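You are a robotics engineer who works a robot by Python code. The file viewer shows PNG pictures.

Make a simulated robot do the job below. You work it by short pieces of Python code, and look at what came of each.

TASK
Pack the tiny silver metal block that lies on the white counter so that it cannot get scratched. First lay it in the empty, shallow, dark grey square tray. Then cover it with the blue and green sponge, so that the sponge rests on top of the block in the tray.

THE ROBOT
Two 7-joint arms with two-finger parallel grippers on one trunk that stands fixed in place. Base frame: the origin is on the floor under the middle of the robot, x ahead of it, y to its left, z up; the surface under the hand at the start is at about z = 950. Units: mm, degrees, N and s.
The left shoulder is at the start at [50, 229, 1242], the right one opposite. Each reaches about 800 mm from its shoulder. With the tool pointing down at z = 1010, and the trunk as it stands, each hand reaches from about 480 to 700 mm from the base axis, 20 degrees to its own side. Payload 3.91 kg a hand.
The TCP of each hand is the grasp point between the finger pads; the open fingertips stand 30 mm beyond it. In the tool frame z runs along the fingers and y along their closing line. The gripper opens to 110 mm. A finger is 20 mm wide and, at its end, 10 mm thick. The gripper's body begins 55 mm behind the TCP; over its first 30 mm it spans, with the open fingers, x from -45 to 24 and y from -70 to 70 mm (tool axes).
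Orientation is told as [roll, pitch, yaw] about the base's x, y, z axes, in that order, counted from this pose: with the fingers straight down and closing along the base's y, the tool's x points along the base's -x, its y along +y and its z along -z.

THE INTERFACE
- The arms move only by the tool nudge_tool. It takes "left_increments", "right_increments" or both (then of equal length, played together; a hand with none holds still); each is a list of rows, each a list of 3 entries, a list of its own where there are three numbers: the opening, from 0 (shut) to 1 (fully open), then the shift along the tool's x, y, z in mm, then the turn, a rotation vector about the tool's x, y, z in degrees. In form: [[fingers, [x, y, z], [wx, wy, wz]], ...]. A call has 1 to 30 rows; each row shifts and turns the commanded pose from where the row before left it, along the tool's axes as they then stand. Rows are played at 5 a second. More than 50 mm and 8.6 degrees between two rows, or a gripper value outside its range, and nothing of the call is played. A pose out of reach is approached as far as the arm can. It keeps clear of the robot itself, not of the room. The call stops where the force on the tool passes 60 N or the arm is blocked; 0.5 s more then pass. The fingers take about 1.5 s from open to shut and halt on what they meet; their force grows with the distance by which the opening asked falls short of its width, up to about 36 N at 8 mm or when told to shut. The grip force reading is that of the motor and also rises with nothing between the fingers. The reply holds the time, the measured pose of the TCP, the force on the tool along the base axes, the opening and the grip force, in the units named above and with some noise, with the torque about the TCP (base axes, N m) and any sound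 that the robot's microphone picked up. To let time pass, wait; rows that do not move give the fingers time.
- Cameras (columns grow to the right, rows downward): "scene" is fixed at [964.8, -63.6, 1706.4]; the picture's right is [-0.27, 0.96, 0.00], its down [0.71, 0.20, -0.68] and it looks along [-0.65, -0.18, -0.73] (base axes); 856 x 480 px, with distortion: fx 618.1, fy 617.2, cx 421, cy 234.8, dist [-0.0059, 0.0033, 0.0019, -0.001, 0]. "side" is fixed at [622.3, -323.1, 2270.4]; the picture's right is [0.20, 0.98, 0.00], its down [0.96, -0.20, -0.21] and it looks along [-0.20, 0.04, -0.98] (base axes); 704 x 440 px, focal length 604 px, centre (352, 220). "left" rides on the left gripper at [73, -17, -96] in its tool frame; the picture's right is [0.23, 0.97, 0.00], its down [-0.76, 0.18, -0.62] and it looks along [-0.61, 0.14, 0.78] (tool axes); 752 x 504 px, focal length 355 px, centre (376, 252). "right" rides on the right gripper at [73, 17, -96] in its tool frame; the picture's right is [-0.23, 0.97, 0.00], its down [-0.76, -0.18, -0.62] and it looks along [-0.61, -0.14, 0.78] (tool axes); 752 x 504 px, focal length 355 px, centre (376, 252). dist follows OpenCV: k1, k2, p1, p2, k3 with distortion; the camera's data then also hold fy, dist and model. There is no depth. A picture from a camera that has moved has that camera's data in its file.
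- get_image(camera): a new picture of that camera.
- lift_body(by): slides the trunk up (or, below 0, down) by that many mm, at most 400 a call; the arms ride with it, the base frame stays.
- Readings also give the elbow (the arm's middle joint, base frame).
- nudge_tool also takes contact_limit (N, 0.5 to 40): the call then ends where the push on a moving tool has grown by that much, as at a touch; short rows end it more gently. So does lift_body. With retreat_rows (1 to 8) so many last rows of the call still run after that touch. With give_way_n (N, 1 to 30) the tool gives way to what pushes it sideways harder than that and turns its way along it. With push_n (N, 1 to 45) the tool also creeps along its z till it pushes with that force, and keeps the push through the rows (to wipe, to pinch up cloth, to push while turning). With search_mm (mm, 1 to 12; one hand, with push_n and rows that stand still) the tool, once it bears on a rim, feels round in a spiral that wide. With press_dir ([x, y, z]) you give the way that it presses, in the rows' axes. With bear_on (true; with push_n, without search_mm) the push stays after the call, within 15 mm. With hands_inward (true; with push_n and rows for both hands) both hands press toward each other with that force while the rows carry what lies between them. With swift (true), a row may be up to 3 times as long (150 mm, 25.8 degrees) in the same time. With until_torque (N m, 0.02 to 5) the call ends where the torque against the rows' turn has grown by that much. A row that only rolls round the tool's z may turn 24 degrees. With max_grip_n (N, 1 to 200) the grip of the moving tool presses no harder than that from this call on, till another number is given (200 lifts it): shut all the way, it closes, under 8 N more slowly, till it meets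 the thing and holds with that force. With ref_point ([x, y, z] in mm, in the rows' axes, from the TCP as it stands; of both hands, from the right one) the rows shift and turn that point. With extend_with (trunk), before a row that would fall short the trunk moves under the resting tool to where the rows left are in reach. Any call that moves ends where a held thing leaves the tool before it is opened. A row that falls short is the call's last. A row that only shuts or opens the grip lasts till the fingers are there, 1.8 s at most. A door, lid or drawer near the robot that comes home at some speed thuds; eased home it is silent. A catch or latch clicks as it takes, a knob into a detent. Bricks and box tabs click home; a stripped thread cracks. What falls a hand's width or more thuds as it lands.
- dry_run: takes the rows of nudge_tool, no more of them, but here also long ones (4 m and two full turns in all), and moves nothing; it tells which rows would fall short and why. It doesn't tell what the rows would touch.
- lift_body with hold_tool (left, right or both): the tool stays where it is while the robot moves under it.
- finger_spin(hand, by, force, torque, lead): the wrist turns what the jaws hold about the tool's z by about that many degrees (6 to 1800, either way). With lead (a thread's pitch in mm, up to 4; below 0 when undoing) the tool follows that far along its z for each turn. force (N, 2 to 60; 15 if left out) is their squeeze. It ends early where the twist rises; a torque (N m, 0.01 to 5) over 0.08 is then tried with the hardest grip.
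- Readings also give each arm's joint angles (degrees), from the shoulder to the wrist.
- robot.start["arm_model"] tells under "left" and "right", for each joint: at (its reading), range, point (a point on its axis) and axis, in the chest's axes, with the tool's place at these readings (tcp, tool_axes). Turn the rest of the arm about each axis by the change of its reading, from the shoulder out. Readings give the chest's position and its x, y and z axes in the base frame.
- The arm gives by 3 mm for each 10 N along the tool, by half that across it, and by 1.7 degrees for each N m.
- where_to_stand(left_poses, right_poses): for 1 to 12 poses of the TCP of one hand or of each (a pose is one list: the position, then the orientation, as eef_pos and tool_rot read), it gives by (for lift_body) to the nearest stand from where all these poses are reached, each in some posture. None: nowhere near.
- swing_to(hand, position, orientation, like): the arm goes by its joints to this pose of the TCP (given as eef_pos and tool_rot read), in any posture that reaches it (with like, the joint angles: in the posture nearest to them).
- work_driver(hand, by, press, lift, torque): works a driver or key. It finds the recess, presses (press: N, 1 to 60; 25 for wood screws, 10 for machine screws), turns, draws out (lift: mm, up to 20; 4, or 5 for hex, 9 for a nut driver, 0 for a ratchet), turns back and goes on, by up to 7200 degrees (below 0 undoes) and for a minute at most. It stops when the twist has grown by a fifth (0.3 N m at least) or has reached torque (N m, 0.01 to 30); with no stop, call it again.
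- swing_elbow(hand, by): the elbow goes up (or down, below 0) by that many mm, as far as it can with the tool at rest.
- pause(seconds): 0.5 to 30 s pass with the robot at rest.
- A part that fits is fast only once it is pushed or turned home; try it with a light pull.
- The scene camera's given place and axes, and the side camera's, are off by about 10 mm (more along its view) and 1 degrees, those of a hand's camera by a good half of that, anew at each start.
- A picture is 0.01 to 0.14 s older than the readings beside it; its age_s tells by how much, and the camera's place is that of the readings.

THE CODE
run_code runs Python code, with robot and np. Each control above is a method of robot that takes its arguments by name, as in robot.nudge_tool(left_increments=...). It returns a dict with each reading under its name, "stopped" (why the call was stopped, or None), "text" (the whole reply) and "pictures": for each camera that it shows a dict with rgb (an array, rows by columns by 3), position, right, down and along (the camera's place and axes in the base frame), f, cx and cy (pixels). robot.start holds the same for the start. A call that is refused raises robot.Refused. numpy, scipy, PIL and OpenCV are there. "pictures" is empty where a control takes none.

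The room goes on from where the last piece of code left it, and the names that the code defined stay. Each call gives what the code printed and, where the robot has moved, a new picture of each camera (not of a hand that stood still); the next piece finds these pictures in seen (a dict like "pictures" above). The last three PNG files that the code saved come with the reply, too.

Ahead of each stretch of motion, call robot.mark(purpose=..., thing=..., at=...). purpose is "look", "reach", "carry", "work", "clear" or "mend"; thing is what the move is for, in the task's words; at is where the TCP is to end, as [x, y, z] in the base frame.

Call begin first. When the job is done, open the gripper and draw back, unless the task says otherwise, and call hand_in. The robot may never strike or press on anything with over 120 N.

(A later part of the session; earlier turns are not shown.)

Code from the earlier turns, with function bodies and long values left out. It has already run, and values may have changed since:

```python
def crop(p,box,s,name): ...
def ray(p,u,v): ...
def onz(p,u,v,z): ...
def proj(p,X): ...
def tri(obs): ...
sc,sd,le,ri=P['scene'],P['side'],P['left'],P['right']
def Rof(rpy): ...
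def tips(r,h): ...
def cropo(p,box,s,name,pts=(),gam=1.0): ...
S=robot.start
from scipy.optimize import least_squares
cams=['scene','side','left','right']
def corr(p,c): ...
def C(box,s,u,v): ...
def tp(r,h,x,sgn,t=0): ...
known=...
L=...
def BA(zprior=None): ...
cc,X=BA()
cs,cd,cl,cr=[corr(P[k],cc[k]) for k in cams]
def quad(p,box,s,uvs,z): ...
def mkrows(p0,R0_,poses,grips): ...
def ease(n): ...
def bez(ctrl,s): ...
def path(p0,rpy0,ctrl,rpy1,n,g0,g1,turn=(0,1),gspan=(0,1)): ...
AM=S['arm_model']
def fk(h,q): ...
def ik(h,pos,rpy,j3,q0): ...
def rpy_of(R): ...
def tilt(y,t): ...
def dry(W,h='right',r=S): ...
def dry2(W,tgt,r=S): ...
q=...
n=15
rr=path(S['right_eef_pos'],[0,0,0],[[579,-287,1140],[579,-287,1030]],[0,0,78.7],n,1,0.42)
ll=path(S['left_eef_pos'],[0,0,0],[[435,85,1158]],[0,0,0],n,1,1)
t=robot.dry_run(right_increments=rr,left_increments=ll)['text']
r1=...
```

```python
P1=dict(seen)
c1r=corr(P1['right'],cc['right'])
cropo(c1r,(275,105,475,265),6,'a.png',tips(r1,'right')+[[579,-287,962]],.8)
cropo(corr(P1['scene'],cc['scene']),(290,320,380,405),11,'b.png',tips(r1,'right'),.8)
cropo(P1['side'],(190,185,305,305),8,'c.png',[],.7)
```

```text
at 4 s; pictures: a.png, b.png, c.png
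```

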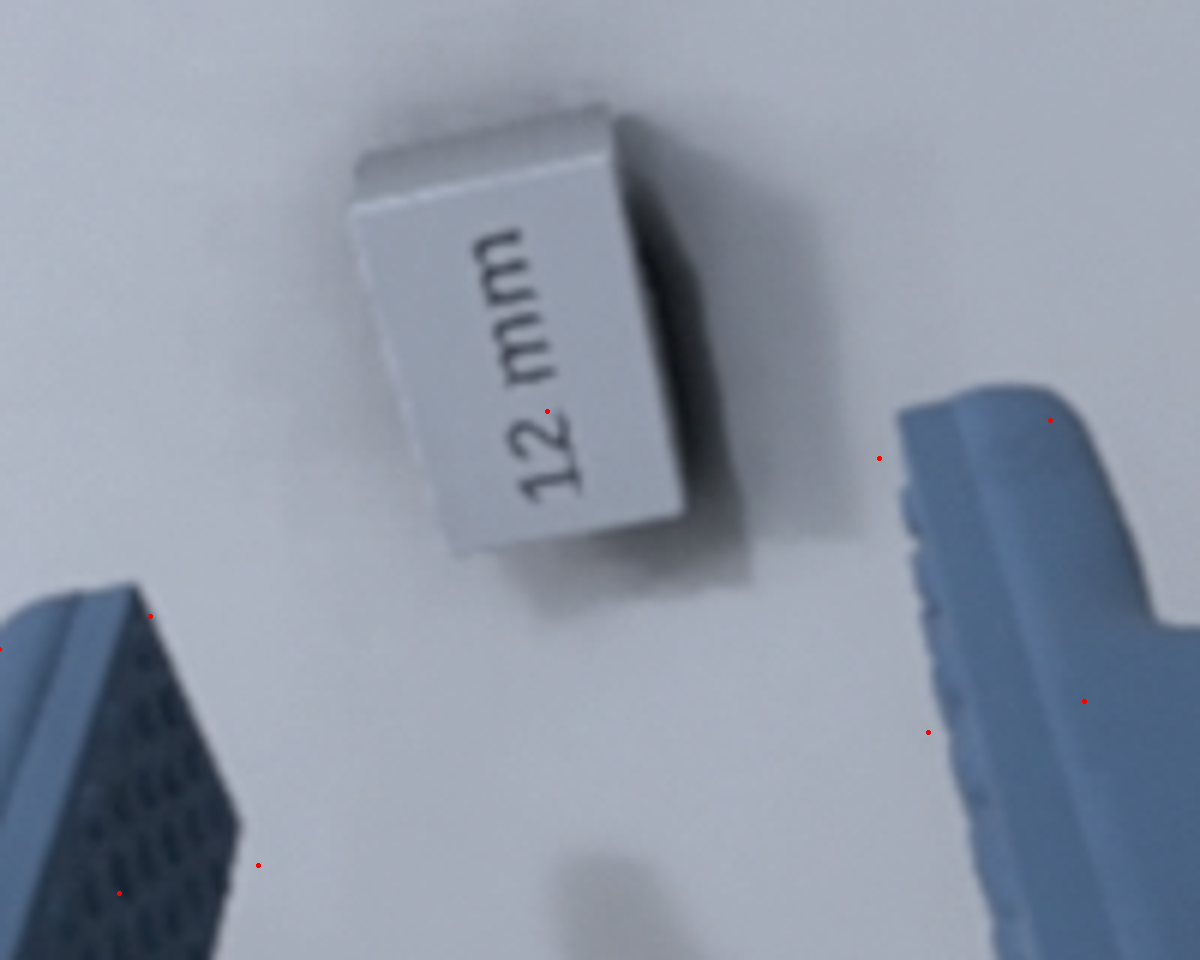

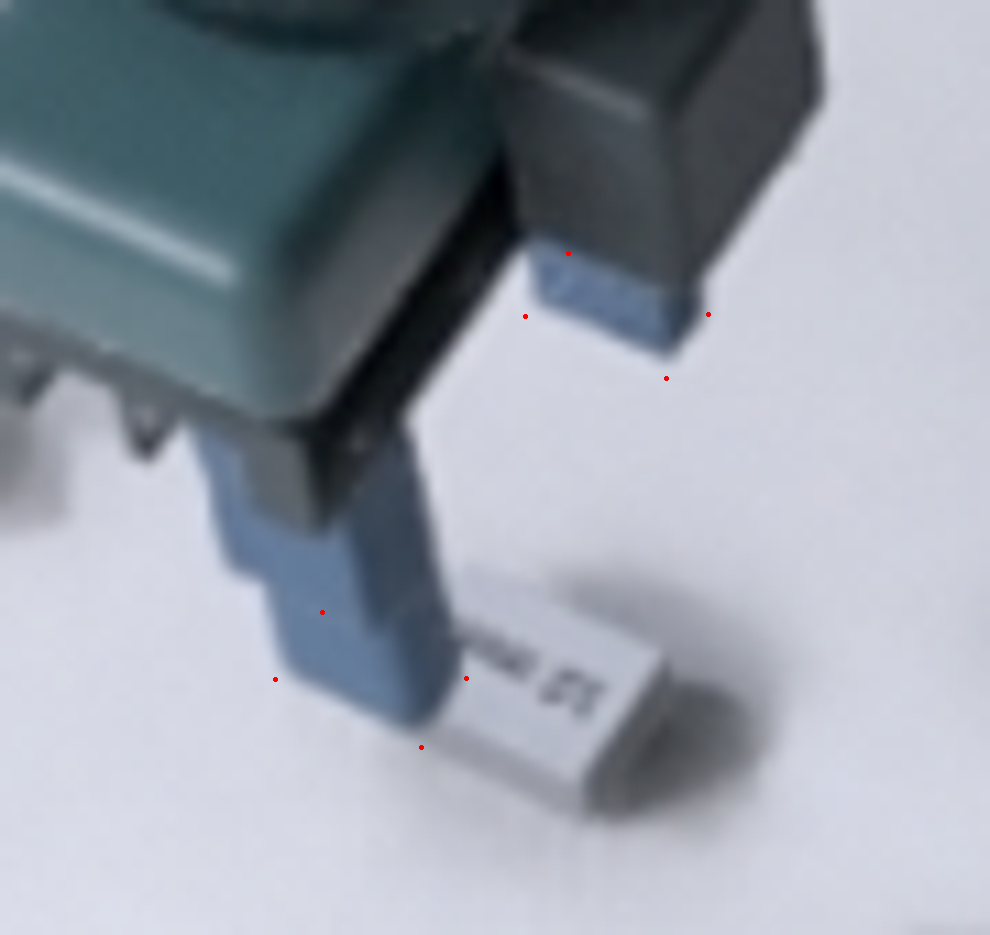

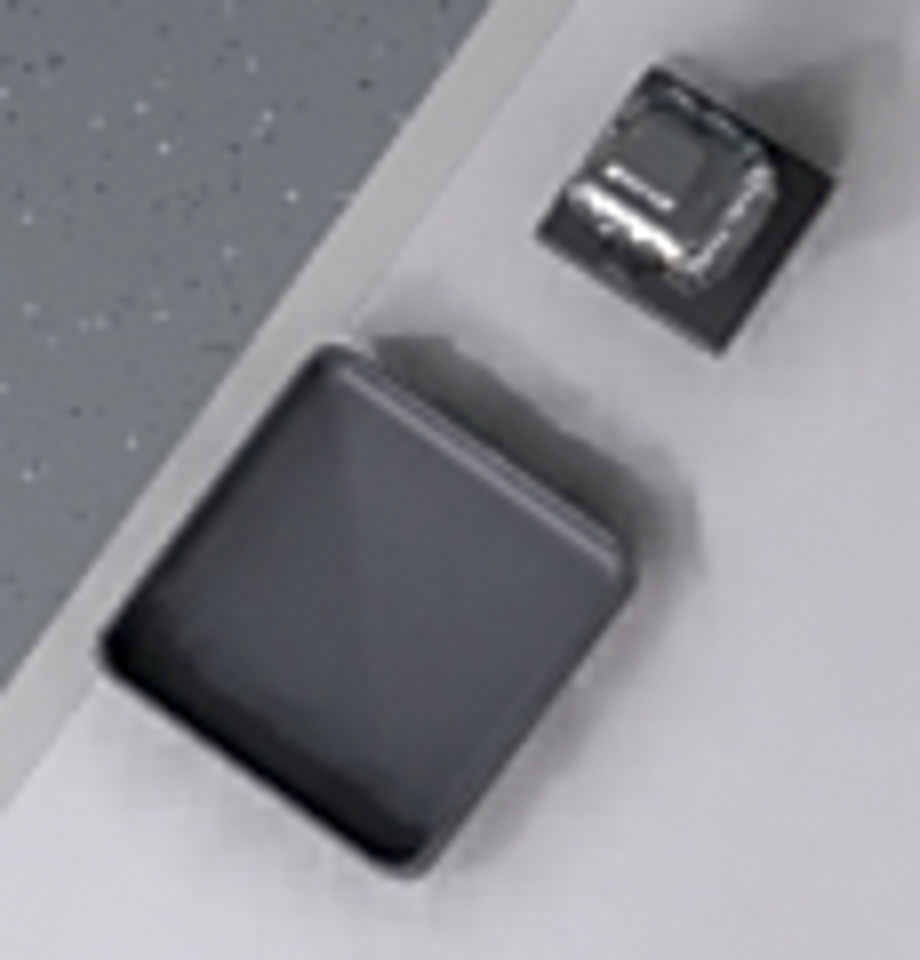

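```python
def intool(r,p,h):
    R=Rof(r[h+'_tool_rot']);return R.T@(p['position']-np.array(r[h+'_eef_pos'])),np.round(R.T@p['along'],4).tolist(),np.round(R.T@p['right'],4).tolist()
print(intool(S,ri,'right'));print(intool(r1,P1['right'],'right'));print(intool(S,le,'left'));print(intool(r1,P1['left'],'left'))
G=[robot.get_image(camera='right') for i in range(6)]
print(G[0].keys(),G[0]['text'])
for g in G:
    p=g['pictures']['right'];print(p['position'],np.round(p['along'],4).tolist(),g.get('right_eef_pos'),g.get('right_tool_rot'))
print(fk('right',r1['right_joint angles'])[0])
```

```text
(array([ 72.7,  14.8, -95.8]), [-0.6083, -0.1387, 0.7815], [-0.2267, 0.974, -0.0037])
(array([ 75.3,  16.2, -96. ]), [-0.6066, -0.1425, 0.7822], [-0.2273, 0.9739, 0.0011])
(array([ 71.8, -15.9, -97.1]), [-0.6063, 0.1411, 0.7825], [0.2272, 0.9739, 0.0004])
(array([ 71.6, -16. , -97.3]), [-0.6074, 0.1408, 0.7819], [0.2262, 0.9741, 0.0002])
dict_keys(['stopped', 'text', 'taken', 'pictures']) taken
[ 548.7 -357.4 1125.8] [0.2527, 0.5674, -0.7838] None None
[ 548.7 -357.4 1125.8] [0.2527, 0.5674, -0.7838] None None
[ 548.7 -357.4 1125.8] [0.2527, 0.5674, -0.7838] None None
[ 548.7 -357.4 1125.8] [0.2527, 0.5674, -0.7838] None None
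[ 548.7 -357.4 1125.8] [0.2527, 0.5674, -0.7838] None None
[ 548.7 -357.4 1125.8] [0.2527, 0.5674, -0.7838] None None
[ 578.7 -286.7 1029.8]
at 4 s; pictures: none, as the robot has not moved
```

```python
OFF={'right':np.array([.3,-2.3,-.1]),'left':np.array([1.3,1.1,1.2]),'scene':np.zeros(3),'side':np.zeros(3)}
def cam(k,p,c=None,lo=None):
    c=cc if c is None else c
    q=dict(p);q['position']=np.array(p['position'])-OFF[k]+(c.get('lo',0) if k=='left' else 0)
    return corr(q,c[k])
h1=P1['right'];bx=(275,105)
known=[k+(('left' if k[2][1]>-200 else 'right'),) for k in known if len(k)==5]
known+=[('right',h1,tp(r1,'right',10,-1),C(bx,6,137,582),1.5,'right'),('right',h1,tp(r1,'right',-10,-1),C(bx,6,242,823),1.5,'right'),('right',h1,tp(r1,'right',10,1),C(bx,6,896,411),1.5,'right'),
 ('scene',sc,tp(r1,'right',-10,1),C((290,320),11,672,360),1,'right'),('scene',sc,tp(r1,'right',10,1),C((290,320),11,537,303),1,'right'),('scene',sc,tp(r1,'right',-10,-1),C((290,320),11,464,670),1,'right')]
L.pop('block')
for nm,a,b,c_ in (('b1',(388,252),(303,292),(612,153)),('b2',(606,350),(495,291),(686,514)),('b3',(512,492),(495,428),(452,558)),('b4',(298,392),(303,430),(348,210))):
    L[nm]=[('scene',sc,C((300,350),12,*a)),('side',sd,C((335,300),14,*b)),('right',h1,C(bx,6,*c_))]
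L['t4']=[('scene',sc,C((190,205),10,722,98)),('side',sd,C((190,185),8,330,340)),('right',ri,C((200,0),5,325,12))]
def BA(zprior=None,show=True):
    names=list(L)
    X0=[tri([(p,*uv) for _,p,uv in L[n]])[0] for n in names]
    def unp(x):
        c={k:x[6*i:6*i+6] for i,k in enumerate(cams)};c['lo']=x[24:27]
        return c,dict(zip(names,x[27:].reshape(-1,3)))
    def res(x):
        c,X=unp(x);r=list(c['lo']/2.5);cache={}
        def cm(k,p):
            if id(p) not in cache: cache[id(p)]=cam(k,p,c)
            return cache[id(p)]
        for k in cams:
            s=np.array([7,7,12,.7,.7,.7]) if k in('scene','side') else np.array([4,4,7,.45,.45,.45])
            r+=list(c[k]/s)
        for k,p,Y,uv,s,h in known: r+=list((proj(cm(k,p),Y+(c['lo'] if h=='left' else 0))-uv)/s)
        for n in names:
            for k,p,uv in L[n]: r+=list((proj(cm(k,p),X[n])-uv)/(1.5 if n=='sponge' else 0.5 if k in('scene','side') else .9))
        for grp,s in ((('c1','c2','c3','c4'),.3),(('post1','post2','post3','post4','post5'),.3),(('t1','t2','t3','t4'),.5),(('b1','b2','b3','b4'),.2)):
            for n in grp[1:]: r.append((X[n][2]-X[grp[0]][2])/s)
        r.append((X['post1'][2]-X['c1'][2])/2)
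        if zprior: r.append((X['b1'][2]-zprior[0])/zprior[1])
        return np.array(r)
    o=least_squares(res,np.r_[np.zeros(27),np.ravel(X0)],loss='soft_l1')
    sdv=np.sqrt(np.diag(np.linalg.inv(o.jac.T@o.jac)));c,X=unp(o.x)
    print('cost',o.cost,len(o.fun),np.abs(o.fun).max())
    for k in c: print(k,np.round(c[k],2).tolist())
    for i,n in enumerate(X): print(n,X[n],sdv[27+3*i:30+3*i])
    return c,X
cc,X=BA()
c1r=cam('right',h1)
zb=X['b1'][2]
quad(c1r,bx,6,[(612,153),(686,514),(452,558),(348,210)],zb)
for h in (8,10,12,14): print(h,(proj(c1r,X['b1']-[0,0,h])-bx)*6,(proj(c1r,X['b4']-[0,0,h])-bx)*6)
```

```text
cost 27.225545743879447 203 2.328331910252757
scene [4.6, 3.84, -3.14, 0.66, -0.13, 0.52]
side [-0.94, -1.75, 17.28, -0.03, 0.15, 0.01]
left [6.56, -5.48, 11.2, -0.18, 0.33, -0.06]
right [3.88, -4.27, 13.56, 0.18, -0.19, 0.49]
lo [1.64, 0.24, 0.12]
c1 [ 510.2 -671.3  951.3] [1.6 1.7 1.9]
c2 [ 565.1 -619.9  951.3] [1.4 1.5 1.9]
c3 [ 651.3 -712.8  951.3] [1.6 1.8 1.9]
c4 [ 596.1 -764.2  951.3] [1.8 2.  1.9]
pen1 [ 568.6 -380.5  956.9] [0.9 0.9 1.9]
pen2 [ 604.4 -456.   958. ] [1.1 1.2 2. ]
knob [ 707.5 -580.1 1009.9] [1.3 1.5 2. ]
post1 [586.7  22.5 949.7] [1.3 1.4 1.8]
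post2 [557.5  -8.  949.7] [1.3 1.3 1.8]
post3 [617.   -7.7 949.7] [1.3 1.4 1.8]
post4 [ 160.6 -405.3  949.7] [2.  1.6 1.9]
post5 [ 190.5 -375.   949.7] [1.9 1.6 1.8]
sponge [600.1 -76.7 976.5] [1.7 1.5 2.7]
t1 [ 463.9 -529.5  966. ] [1.2 1.2 1.7]
t2 [ 388.4 -600.9  965.8] [1.5 1.5 1.7]
t3 [ 394.2 -454.2  966. ] [1.2 1.  1.7]
b1 [ 568.2 -299.8  960.2] [0.5 0.5 1.1]
b2 [ 574.6 -271.1  960.2] [0.5 0.7 1.1]
b3 [ 593.7 -275.3  960.2] [0.5 0.6 1.1]
b4 [ 587.6 -303.8  960.1] [0.5 0.6 1.1]
t4 [ 317.7 -524.3  966.1] [1.5 1.4 1.7]
centre [ 581.  -287.5  960.2] len [29.6 19.3 29.5 19.7] ang [  77.   -12.8 -102.3  167.5]
8 [610.8 115.8] [356.8 174.3]
10 [610.6 106.9] [359. 165.]
12 [610.4  98.2] [361.3 155.9]
14 [610.3  89.6] [363.5 146.9]
at 4 s; pictures: none, as the robot has not moved
```

```python
def short(r):
    print(r['stopped']);print('\n'.join(l for l in r['text'].split('\n') if not l.startswith(('left','chest axes','trunk'))))
cur=np.array([578.6,-286.9,1029.8]);crpy=[0.1,0.05,78.9]
robot.mark(purpose='reach',thing='tiny silver metal block',at=[581,-287.5,982])
rr=path(cur,crpy,[[581,-287.5,1010],[581,-287.5,982]],[0,0,77.7],6,.42,.42)
r2=robot.nudge_tool(right_increments=rr,contact_limit=4);short(r2)
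```

```text
None
time: 6.1
right_eef_pos: [580.9, -288.4, 981.8]
right_tool_rot: [-0.2, -0.1, 77.3]
right_force: [-0.6, -1.2, 0.1]
right_wrist_torque: [0.03, 0.04, 0.01]
right_grip_width: 45.4
right_grasp_force: 0.0
right_joint angles: [69.4, -22.4, 64.6, 64.1, 114.9, 96.2, 66.7]
right_elbow: [329.0, -130.1, 1148.0]
right joints allow a turn about the tool's z of: [100.0, -260.0]
chest position: [-0.6, -0.5, 1242.7]
at 6 s; pictures: scene, right, side
```

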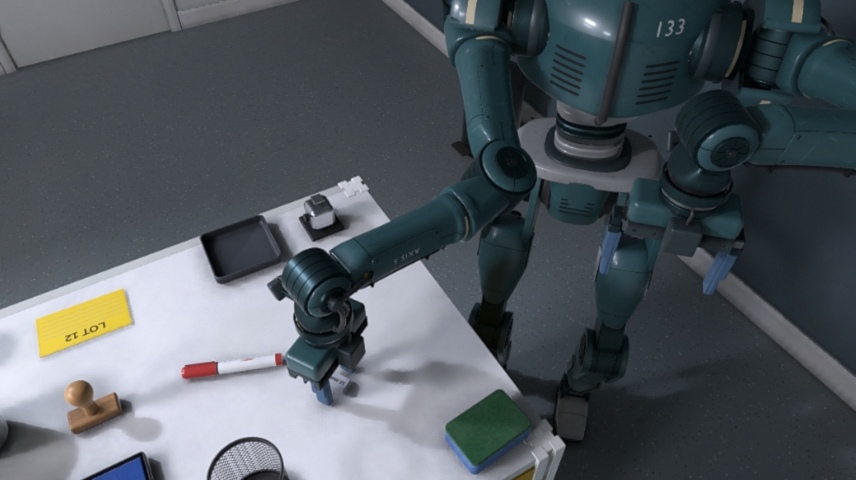

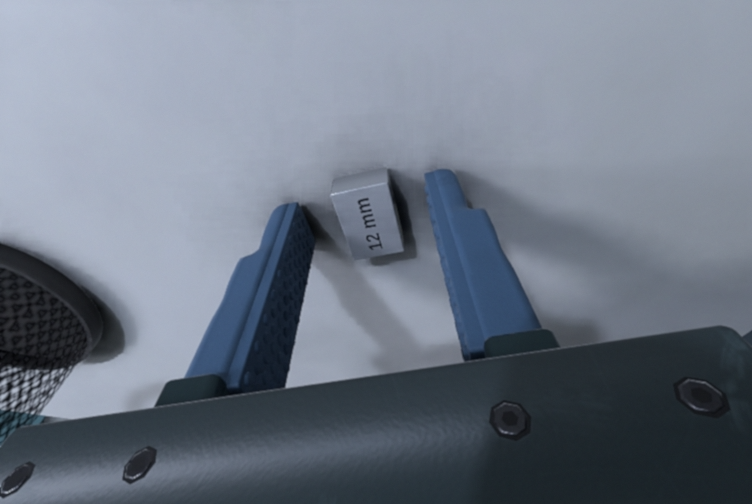

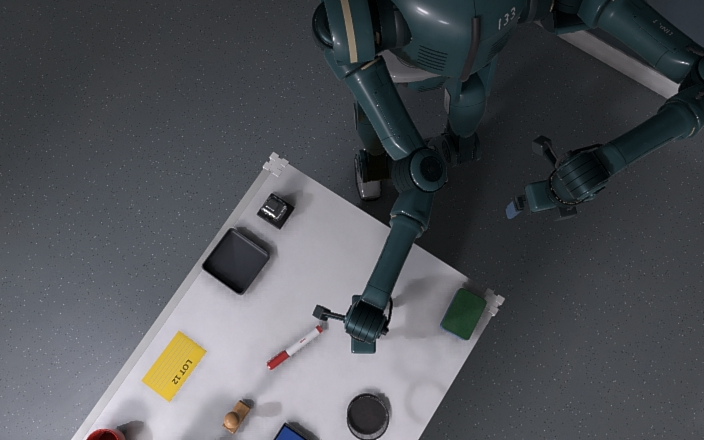

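```python
P2=dict(seen)
r3=robot.nudge_tool(right_increments=[[0,[0,0,0],[0,0,0]]],max_grip_n=14);short(r3)
h3=robot.get_image(camera='right')['pictures']['right']
cropo(cam('right',P2['right']),(275,140,475,290),6,'a.png',tips(r2,'right')+[X[k] for k in('b1','b2','b3','b4')],.8)
cropo(cam('right',h3),(275,140,475,290),6,'b.png',tips(r3,'right')+[X[k] for k in('b1','b2','b3','b4')],.8)
```

```text
None
time: 7.9
right_eef_pos: [580.7, -288.4, 982.2]
right_tool_rot: [-0.2, -0.1, 77.3]
right_force: [0.6, 0.5, 0.2]
right_mean force: [0.03, 0.22, 0.07]
right_wrist_torque: [-0.03, -0.02, 0.01]
right_grip_width: 19.3
right_grasp_force: 13.7
right_joint angles: [69.4, -22.4, 64.6, 64.1, 114.8, 96.3, 66.7]
right_elbow: [327.2, -125.3, 1146.8]
right joints allow a turn about the tool's z of: [100.0, -260.0]
chest position: [-0.5, -0.5, 1242.7]
at 8 s; pictures: scene, right, side, a.png, b.png
```

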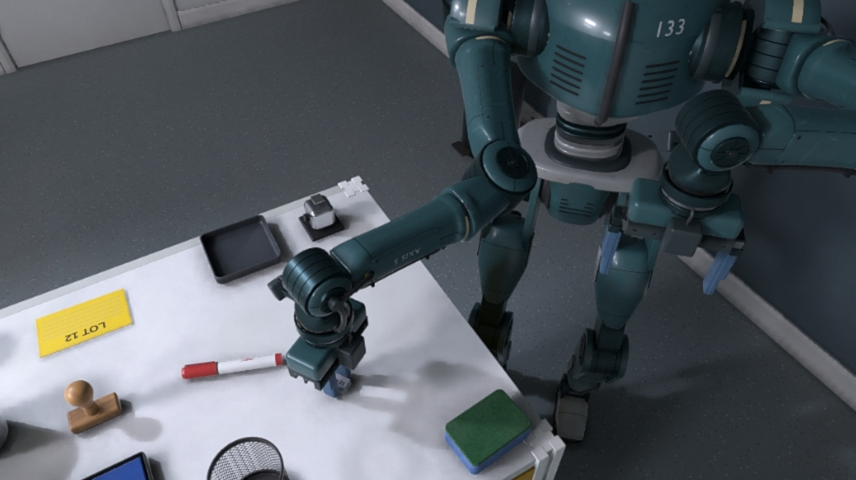

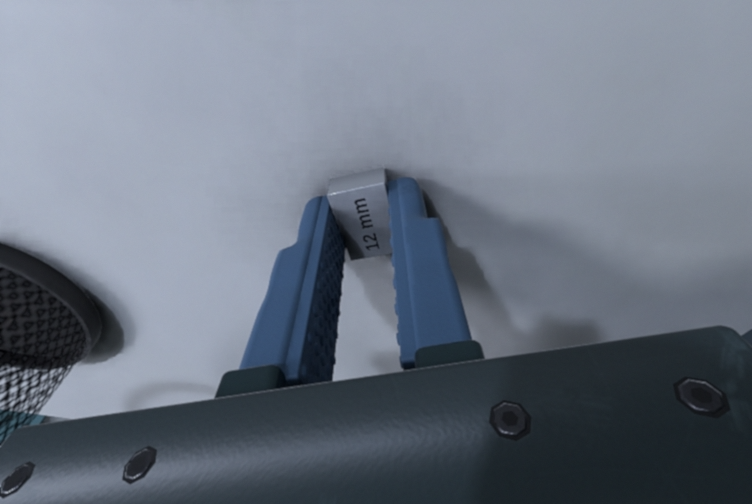

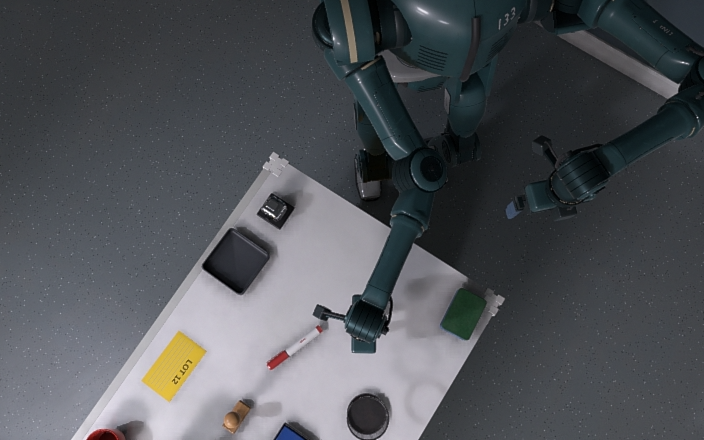

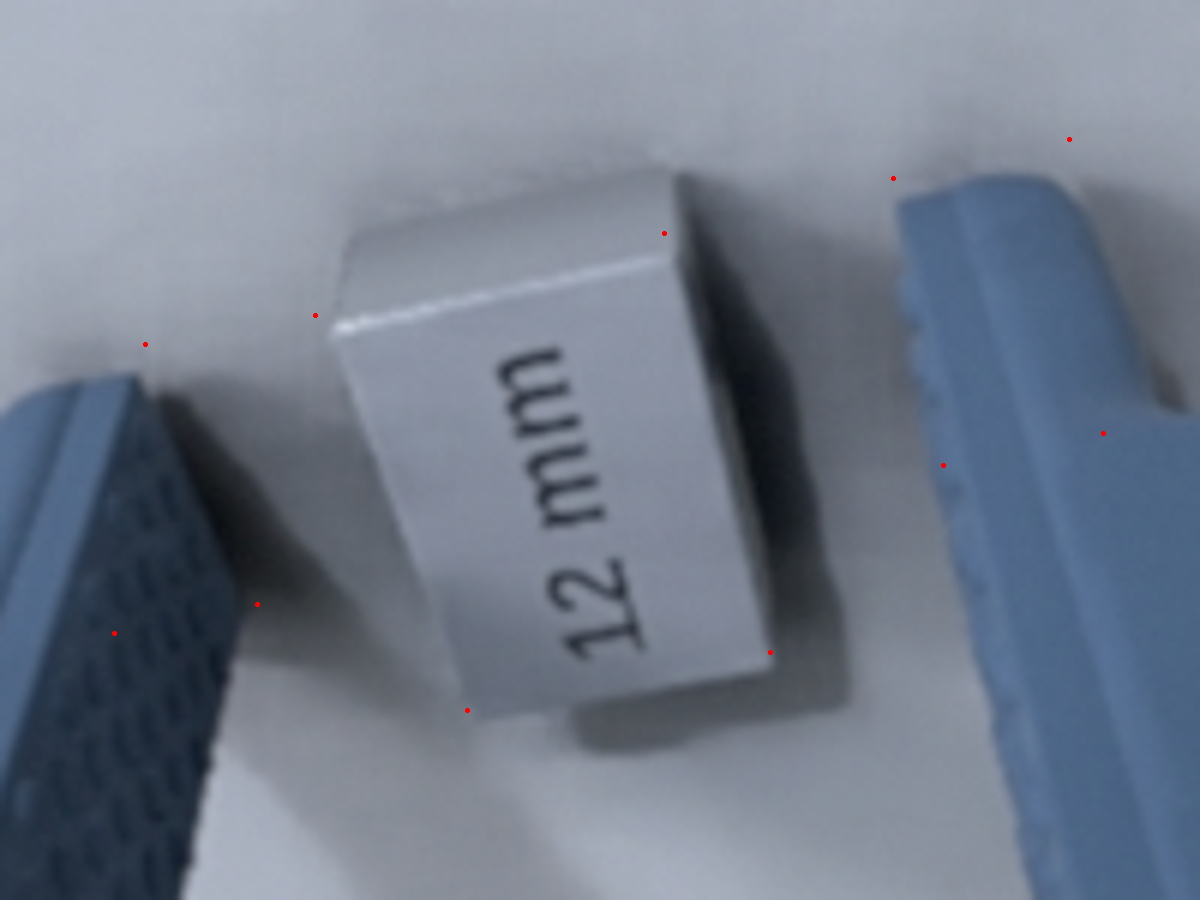

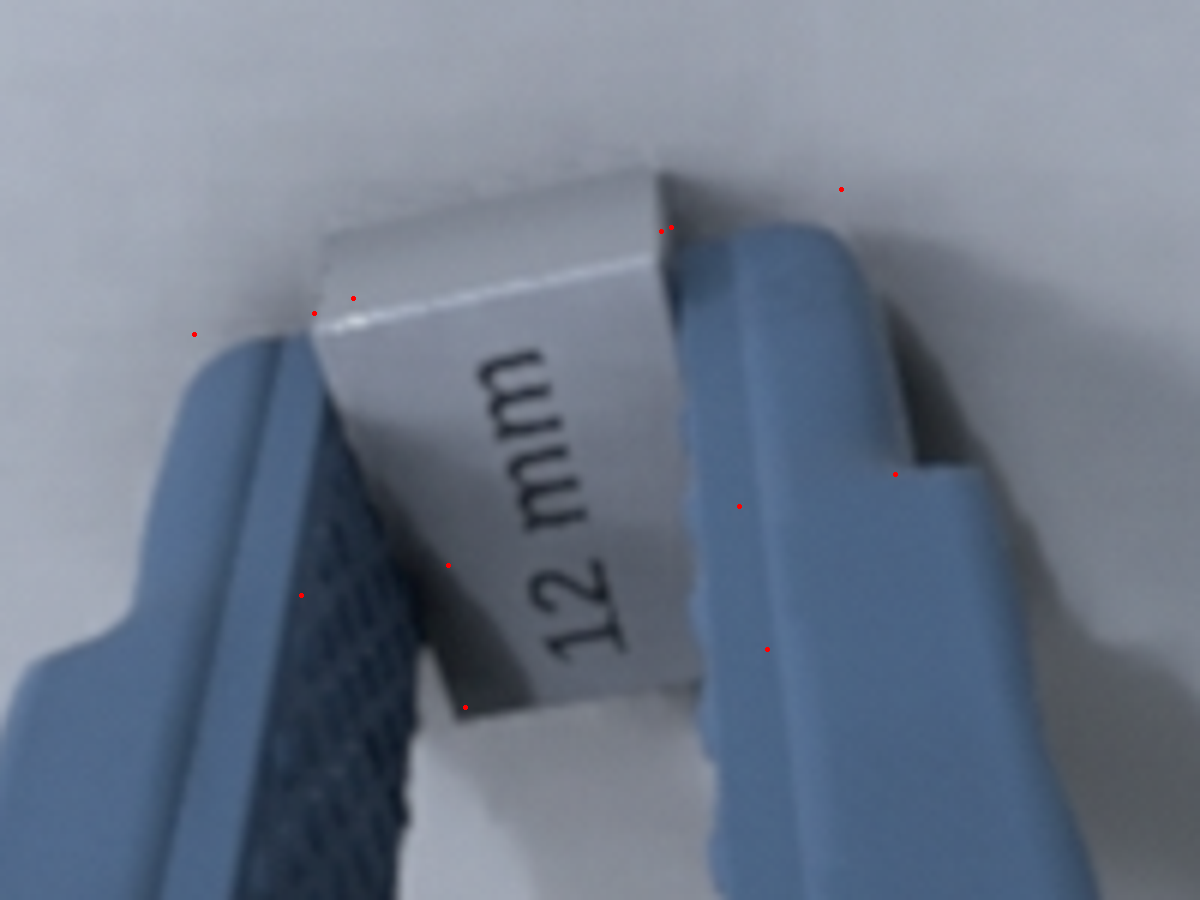

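```python
cur=np.array([580.8,-288.2,982]);crpy=[-.1,-.05,77.5]
robot.mark(purpose='carry',thing='tiny silver metal block',at=[391,-527,985])
rr=path(cur,crpy,[[580.8,-288.2,1070],[391,-527.2,1075],[391,-527.2,1010]],[0,0,133.2],14,0,0,turn=(.08,.92))
t=robot.dry_run(right_increments=rr)['text'];print(t)
if t.startswith('every'):
    r4=robot.nudge_tool(right_increments=rr);short(r4)
```

```text
every row is in reach
stopped in row 10 (right hand): the held thing left the tool; the commanded pose is now the measured one
time: 10.3
right_eef_pos: [444.8, -459.9, 1051.9]
right_tool_rot: [-0.2, -0.1, 119.2]
right_force: [-0.2, 0.1, -0.8]
right_wrist_torque: [-0.03, -0.01, 0.01]
right_grip_width: 1.4
right_grasp_force: 0.0
right_joint angles: [74.9, -11.5, 71.4, 90.6, 105.3, 105.3, -13.8]
right_elbow: [346.7, -185.3, 1167.5]
right joints allow a turn about the tool's z of: [180.0, -160.0]
chest position: [-0.5, -0.3, 1242.4]
stopped in row 10 (right hand): the held thing left the tool; the commanded pose is now the measured one
at 10 s; pictures: scene, right, side
```

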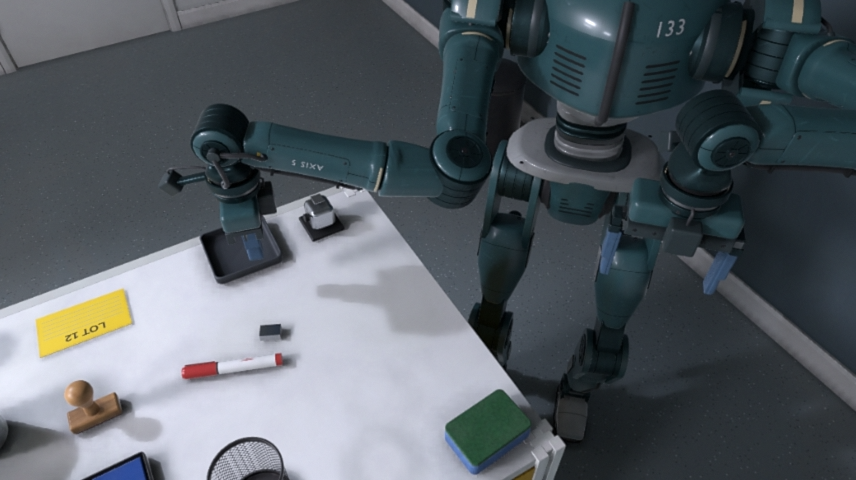

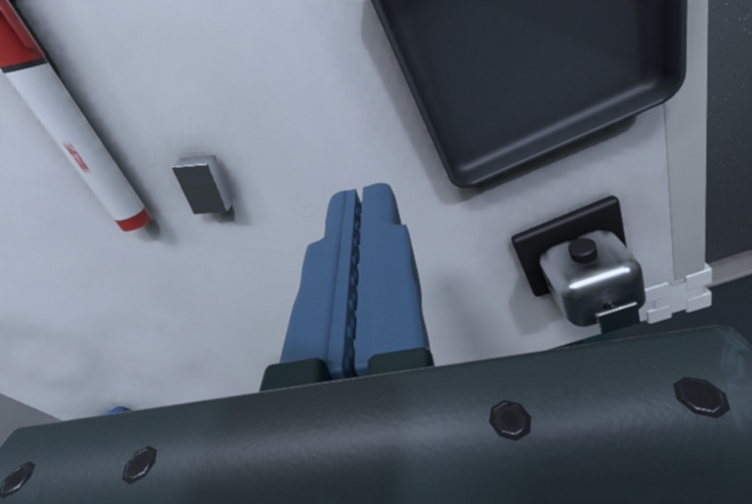

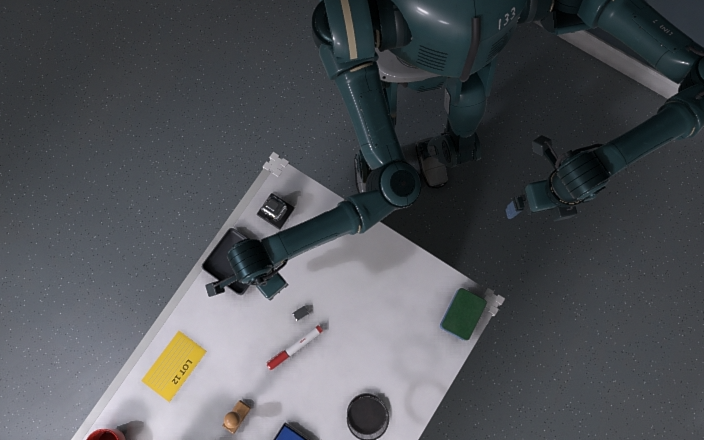

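```python
P4=dict(seen)
cropo(P4['right'],(155,135,255,235),10,'a.png',[],.8)
cropo(P4['scene'],(245,310,305,355),16,'b.png',[],.8)
cropo(P4['side'],(280,292,330,335),18,'c.png',[],.8)
```

```text
at 10 s; pictures: a.png, b.png, c.png
```

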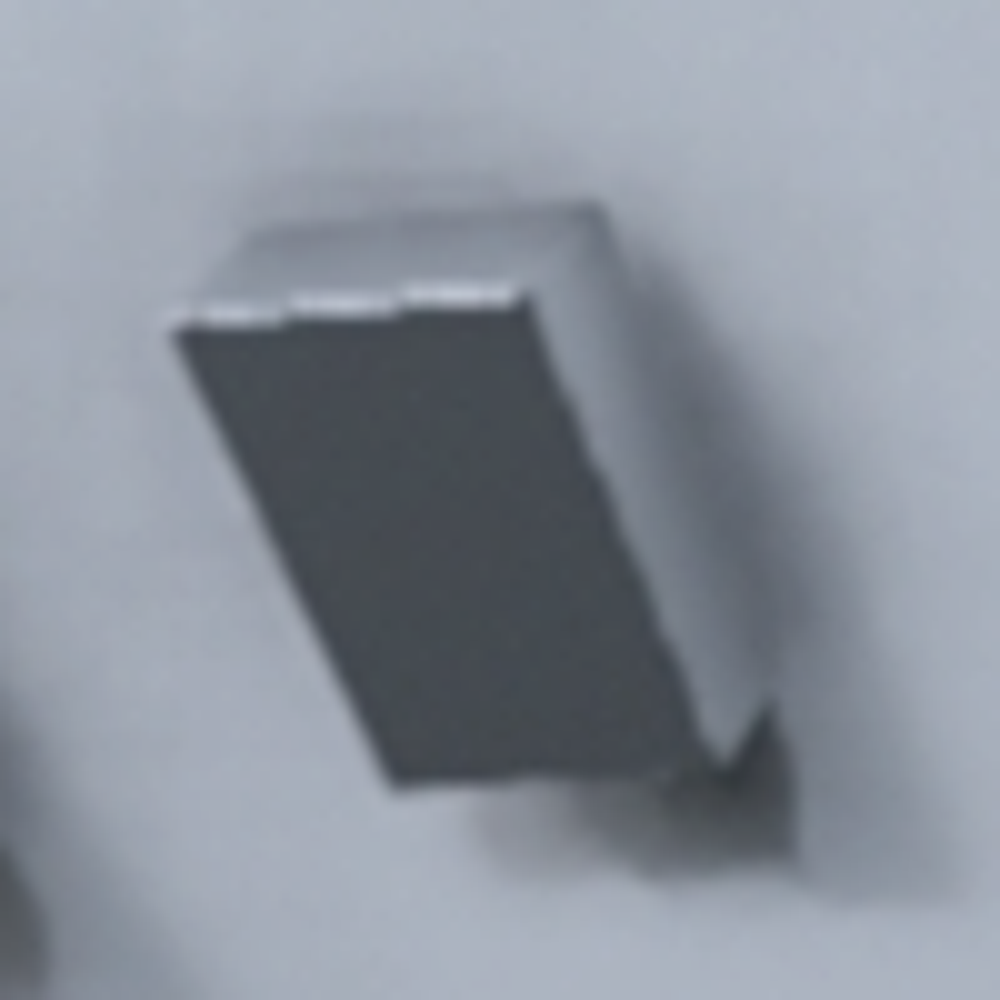

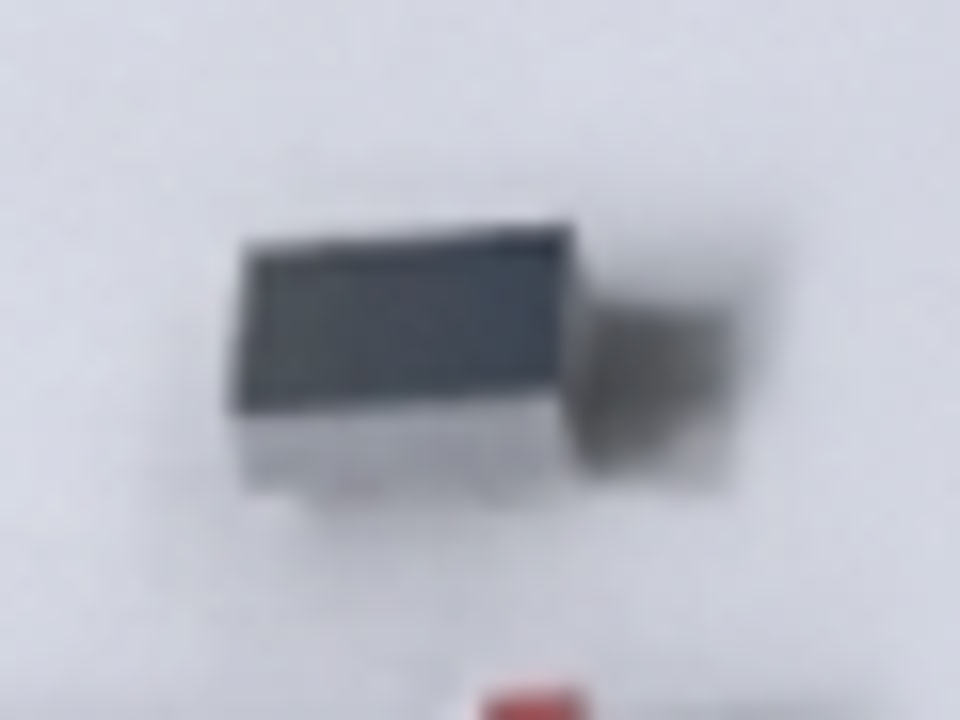

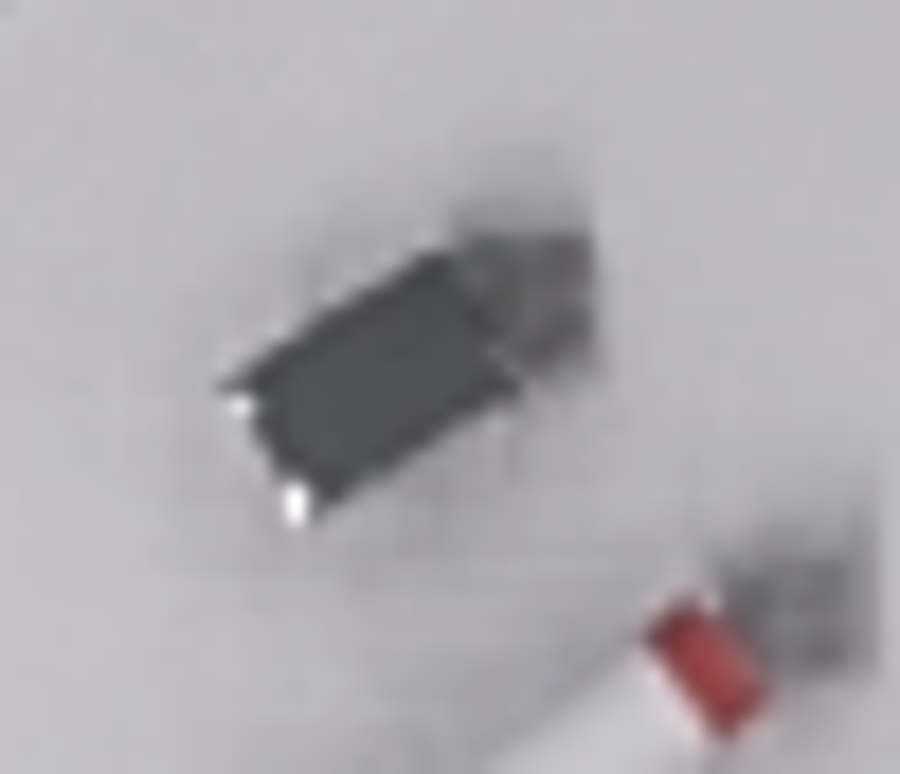

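```python
h4=P4['right'];c4=cam('right',h4);cs=cam('scene',sc);cd=cam('side',sd)
print(intool(r4,h4,'right'),intool(r3,h3,'right'),intool(r2,P2['right'],'right'))
Q=quad(c4,(155,135),10,[(165,320),(528,292),(722,768),(392,797)],960.5)
quad(cs,(245,310),16,[(228,416),(245,244),(576,222),(560,390)],960.5)
quad(cd,(280,292),18,[(300,527),(215,385),(445,245),(528,388)],960.5)
for h in (10,12,14,20): print(h,(proj(c4,Q[1]-[0,0,h])-(155,135))*10,(proj(c4,Q[0]-[0,0,h])-(155,135))*10)
print('pen',onz(c4,133,221,957),onz(c4,24,66,957),X['pen1'],X['pen2'],onz(cd,*C((280,292),18,705,668),957))
cropo(c4,(350,0,752,240),3,'a.png',[X[k] for k in('t1','t3','t4')],.7)
```

```text
(array([ 75.2,  16.6, -95.8]), [-0.6064, -0.1414, 0.7826], [-0.2273, 0.9739, -0.0003]) (array([ 73.9,  15.6, -96. ]), [-0.607, -0.1418, 0.782], [-0.228, 0.9737, -0.0006]) (array([ 74. ,  15.7, -96. ]), [-0.607, -0.142, 0.7819], [-0.2277, 0.9737, -0.0])
centre [ 528.7 -410.5  960.5] len [19.6 29.3 19.6 29.6] ang [-159.8  110.5   21.3  -69.6]
centre [ 528.1 -411.7  960.5] len [18.9 30.  18.5 29.6] ang [-159.1  109.6   19.8  -69.6]
centre [ 528.6 -412.2  960.5] len [19.4 31.4 19.5 31. ] ang [-159.8  109.6   19.2  -70.5]
10 [596.1 213.3] [247.4 240.6]
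12 [609.  198.3] [263.  225.4]
14 [621.8 183.6] [278.5 210.5]
20 [658.9 140.7] [323.4 167.3]
pen [ 569.5 -376.   957. ] [ 605.  -452.6  957. ] [ 568.6 -380.5  956.9] [ 604.4 -456.   958. ] [ 568.5 -380.3  957. ]
at 10 s; pictures: a.png
```

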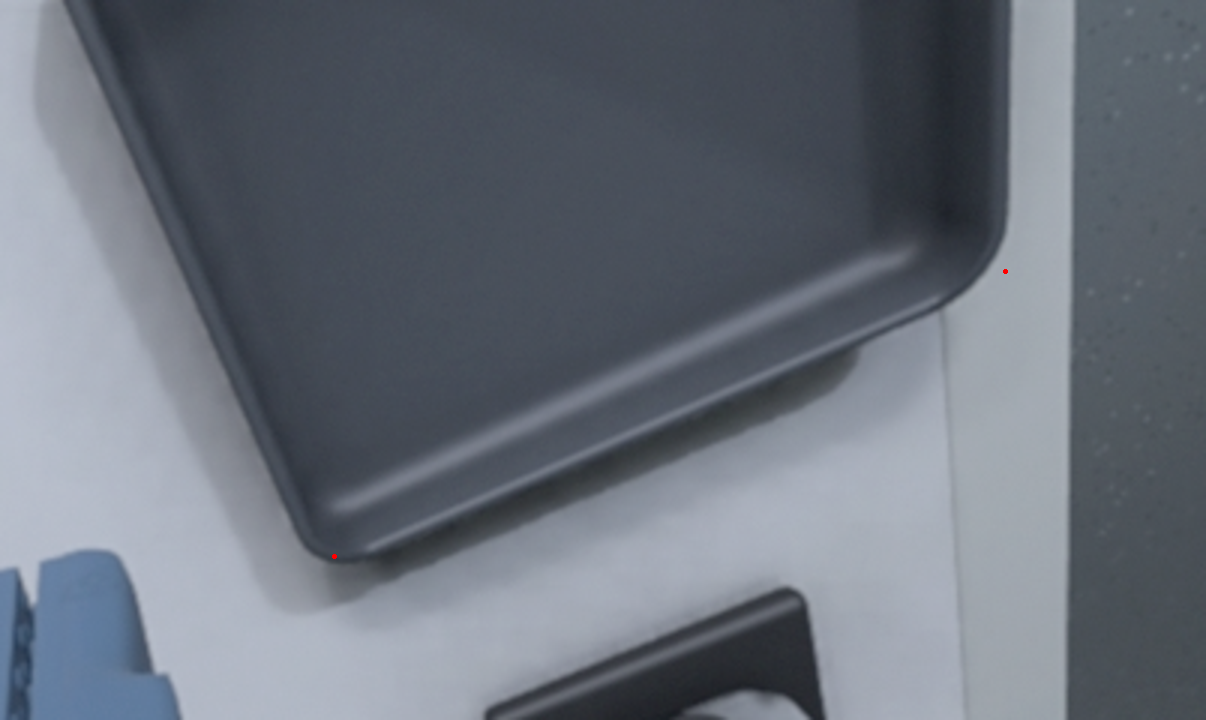

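```python
cur=np.array(r4['right_eef_pos']);crpy=r4['right_tool_rot']
robot.mark(purpose='mend',thing='tiny silver metal block',at=[528,-411.3,980])
rr=path(cur,crpy,[[528,-411.3,1052],[528,-411.3,998]],[0,0,110.3],7,0.1,.355,gspan=(0,.5),turn=(0,.8))
r5=robot.nudge_tool(right_increments=rr);short(r5)
h5=robot.get_image(camera='right')['pictures']['right']
def hcam(p,r):
    R=Rof(r['right_tool_rot']);q=dict(p);q['position']=np.array(r['right_eef_pos'])+R@[73,17,-96]
    return corr(q,cc['right'])
cropo(hcam(h5,r5),(275,120,475,290),6,'a.png',tips(r5,'right')+list(Q-[.7,.8,0]),.8)
```

```text
None
time: 12.1
right_eef_pos: [527.6, -412.4, 997.0]
right_tool_rot: [-0.1, 0.2, 110.4]
right_force: [-0.3, 0.0, 0.0]
right_wrist_torque: [0.01, -0.01, -0.01]
right_grip_width: 38.9
right_grasp_force: 0.0
right_joint angles: [73.8, -13.7, 74.4, 73.1, 108.6, 95.9, 13.4]
right_elbow: [345.5, -171.7, 1162.1]
right joints allow a turn about the tool's z of: [160.0, -200.0]
chest position: [-0.6, -0.5, 1242.4]
at 12 s; pictures: scene, right, side, a.png
```

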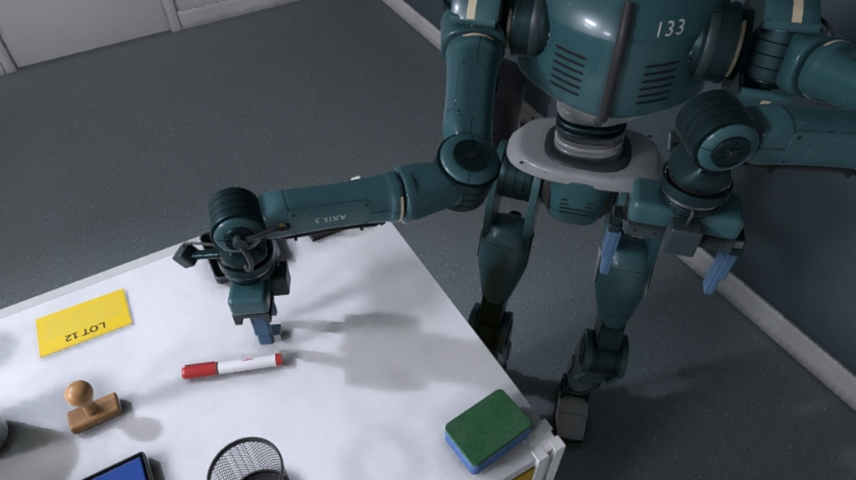

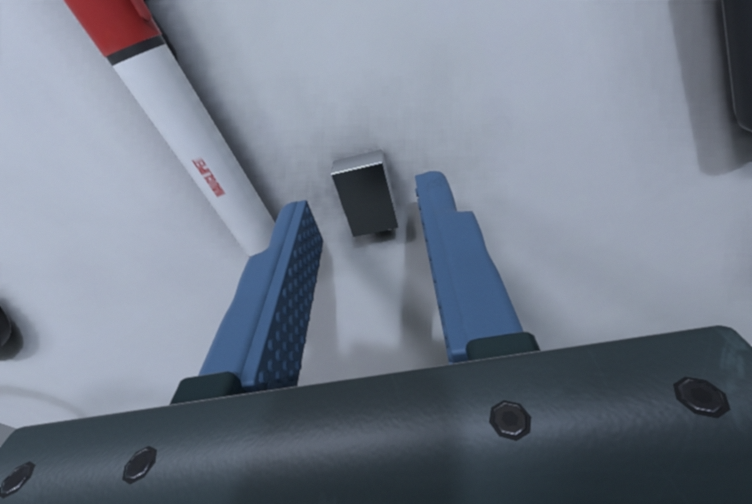

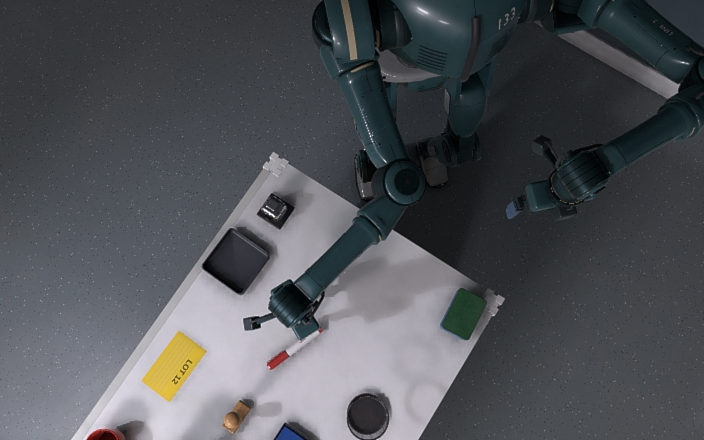

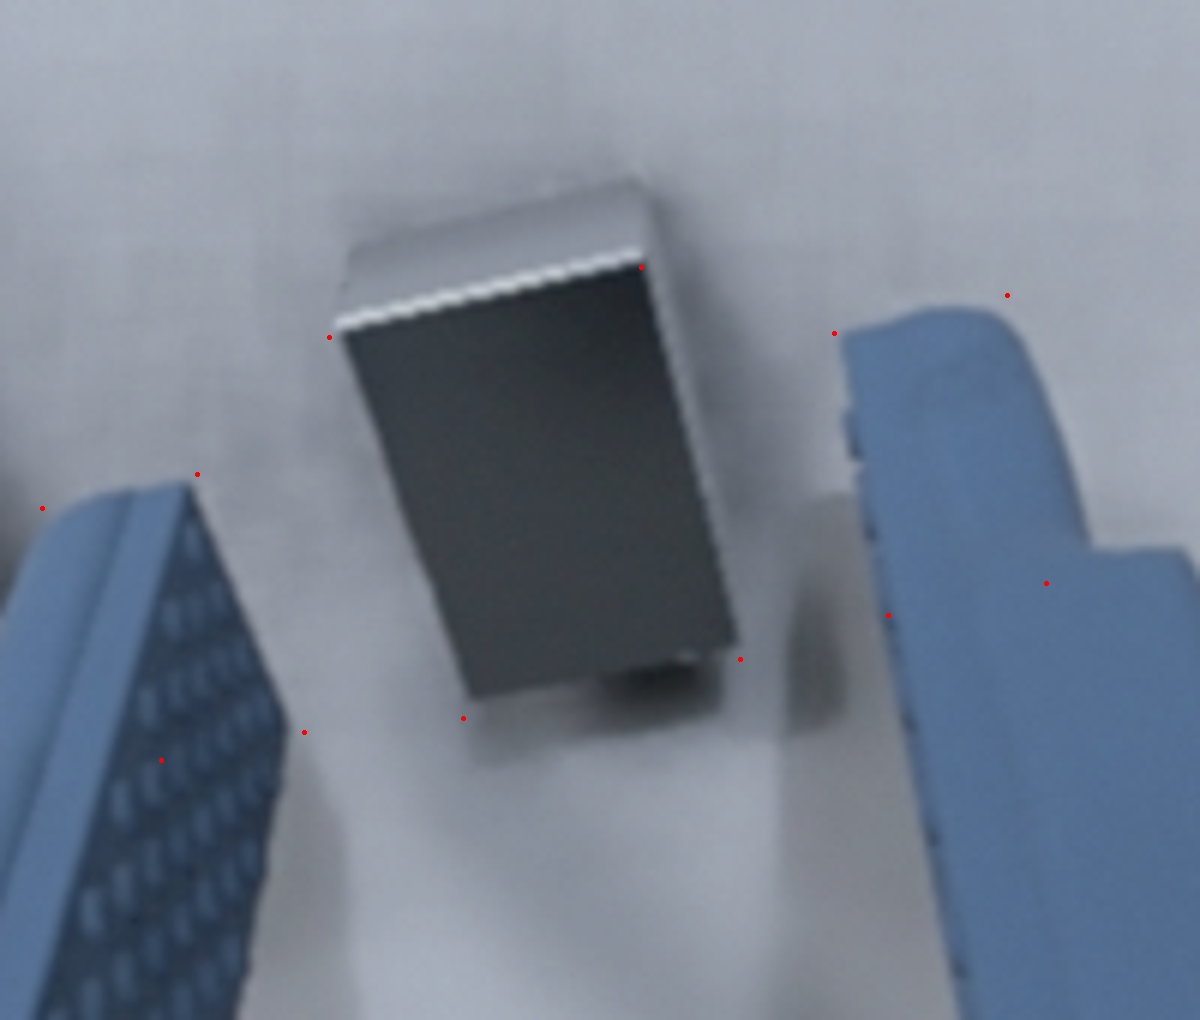

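```python
rr=[[.355,[0,0,d],[0,0,0]] for d in (5,5,3.5,2,1,.8)]
r6=robot.nudge_tool(right_increments=rr,contact_limit=3);short(r6)
if r6['stopped'] is None and r6['right_force'][2]<2:
    r7=robot.nudge_tool(right_increments=[[0,[0,0,0],[0,0,0]]],max_grip_n=32);short(r7)
```

```text
None
time: 13.5
right_eef_pos: [527.0, -410.8, 981.6]
right_tool_rot: [-0.1, 0.2, 110.4]
right_force: [0.2, 0.6, -1.1]
right_wrist_torque: [-0.01, -0.01, -0.02]
right_grip_width: 38.9
right_grasp_force: 0.0
right_joint angles: [72.4, -13.7, 75.3, 72.4, 109.5, 94.1, 13.8]
right_elbow: [343.3, -174.7, 1150.9]
right joints allow a turn about the tool's z of: [160.0, -200.0]
chest position: [-0.6, -0.5, 1242.4]
None
time: 14.7
right_eef_pos: [527.0, -410.6, 981.4]
right_tool_rot: [-0.1, 0.2, 110.4]
right_force: [-0.5, -0.3, -0.4]
right_mean force: [0.26, 0.03, 0.21]
right_wrist_torque: [-0.01, -0.01, 0.01]
right_grip_width: 19.1
right_grasp_force: 32.1
right_joint angles: [72.4, -13.7, 75.3, 72.4, 109.5, 94.1, 13.9]
right_elbow: [343.4, -173.5, 1153.2]
right joints allow a turn about the tool's z of: [160.0, -200.0]
chest position: [-0.6, -0.5, 1242.4]
at 15 s; pictures: scene, right, side
```

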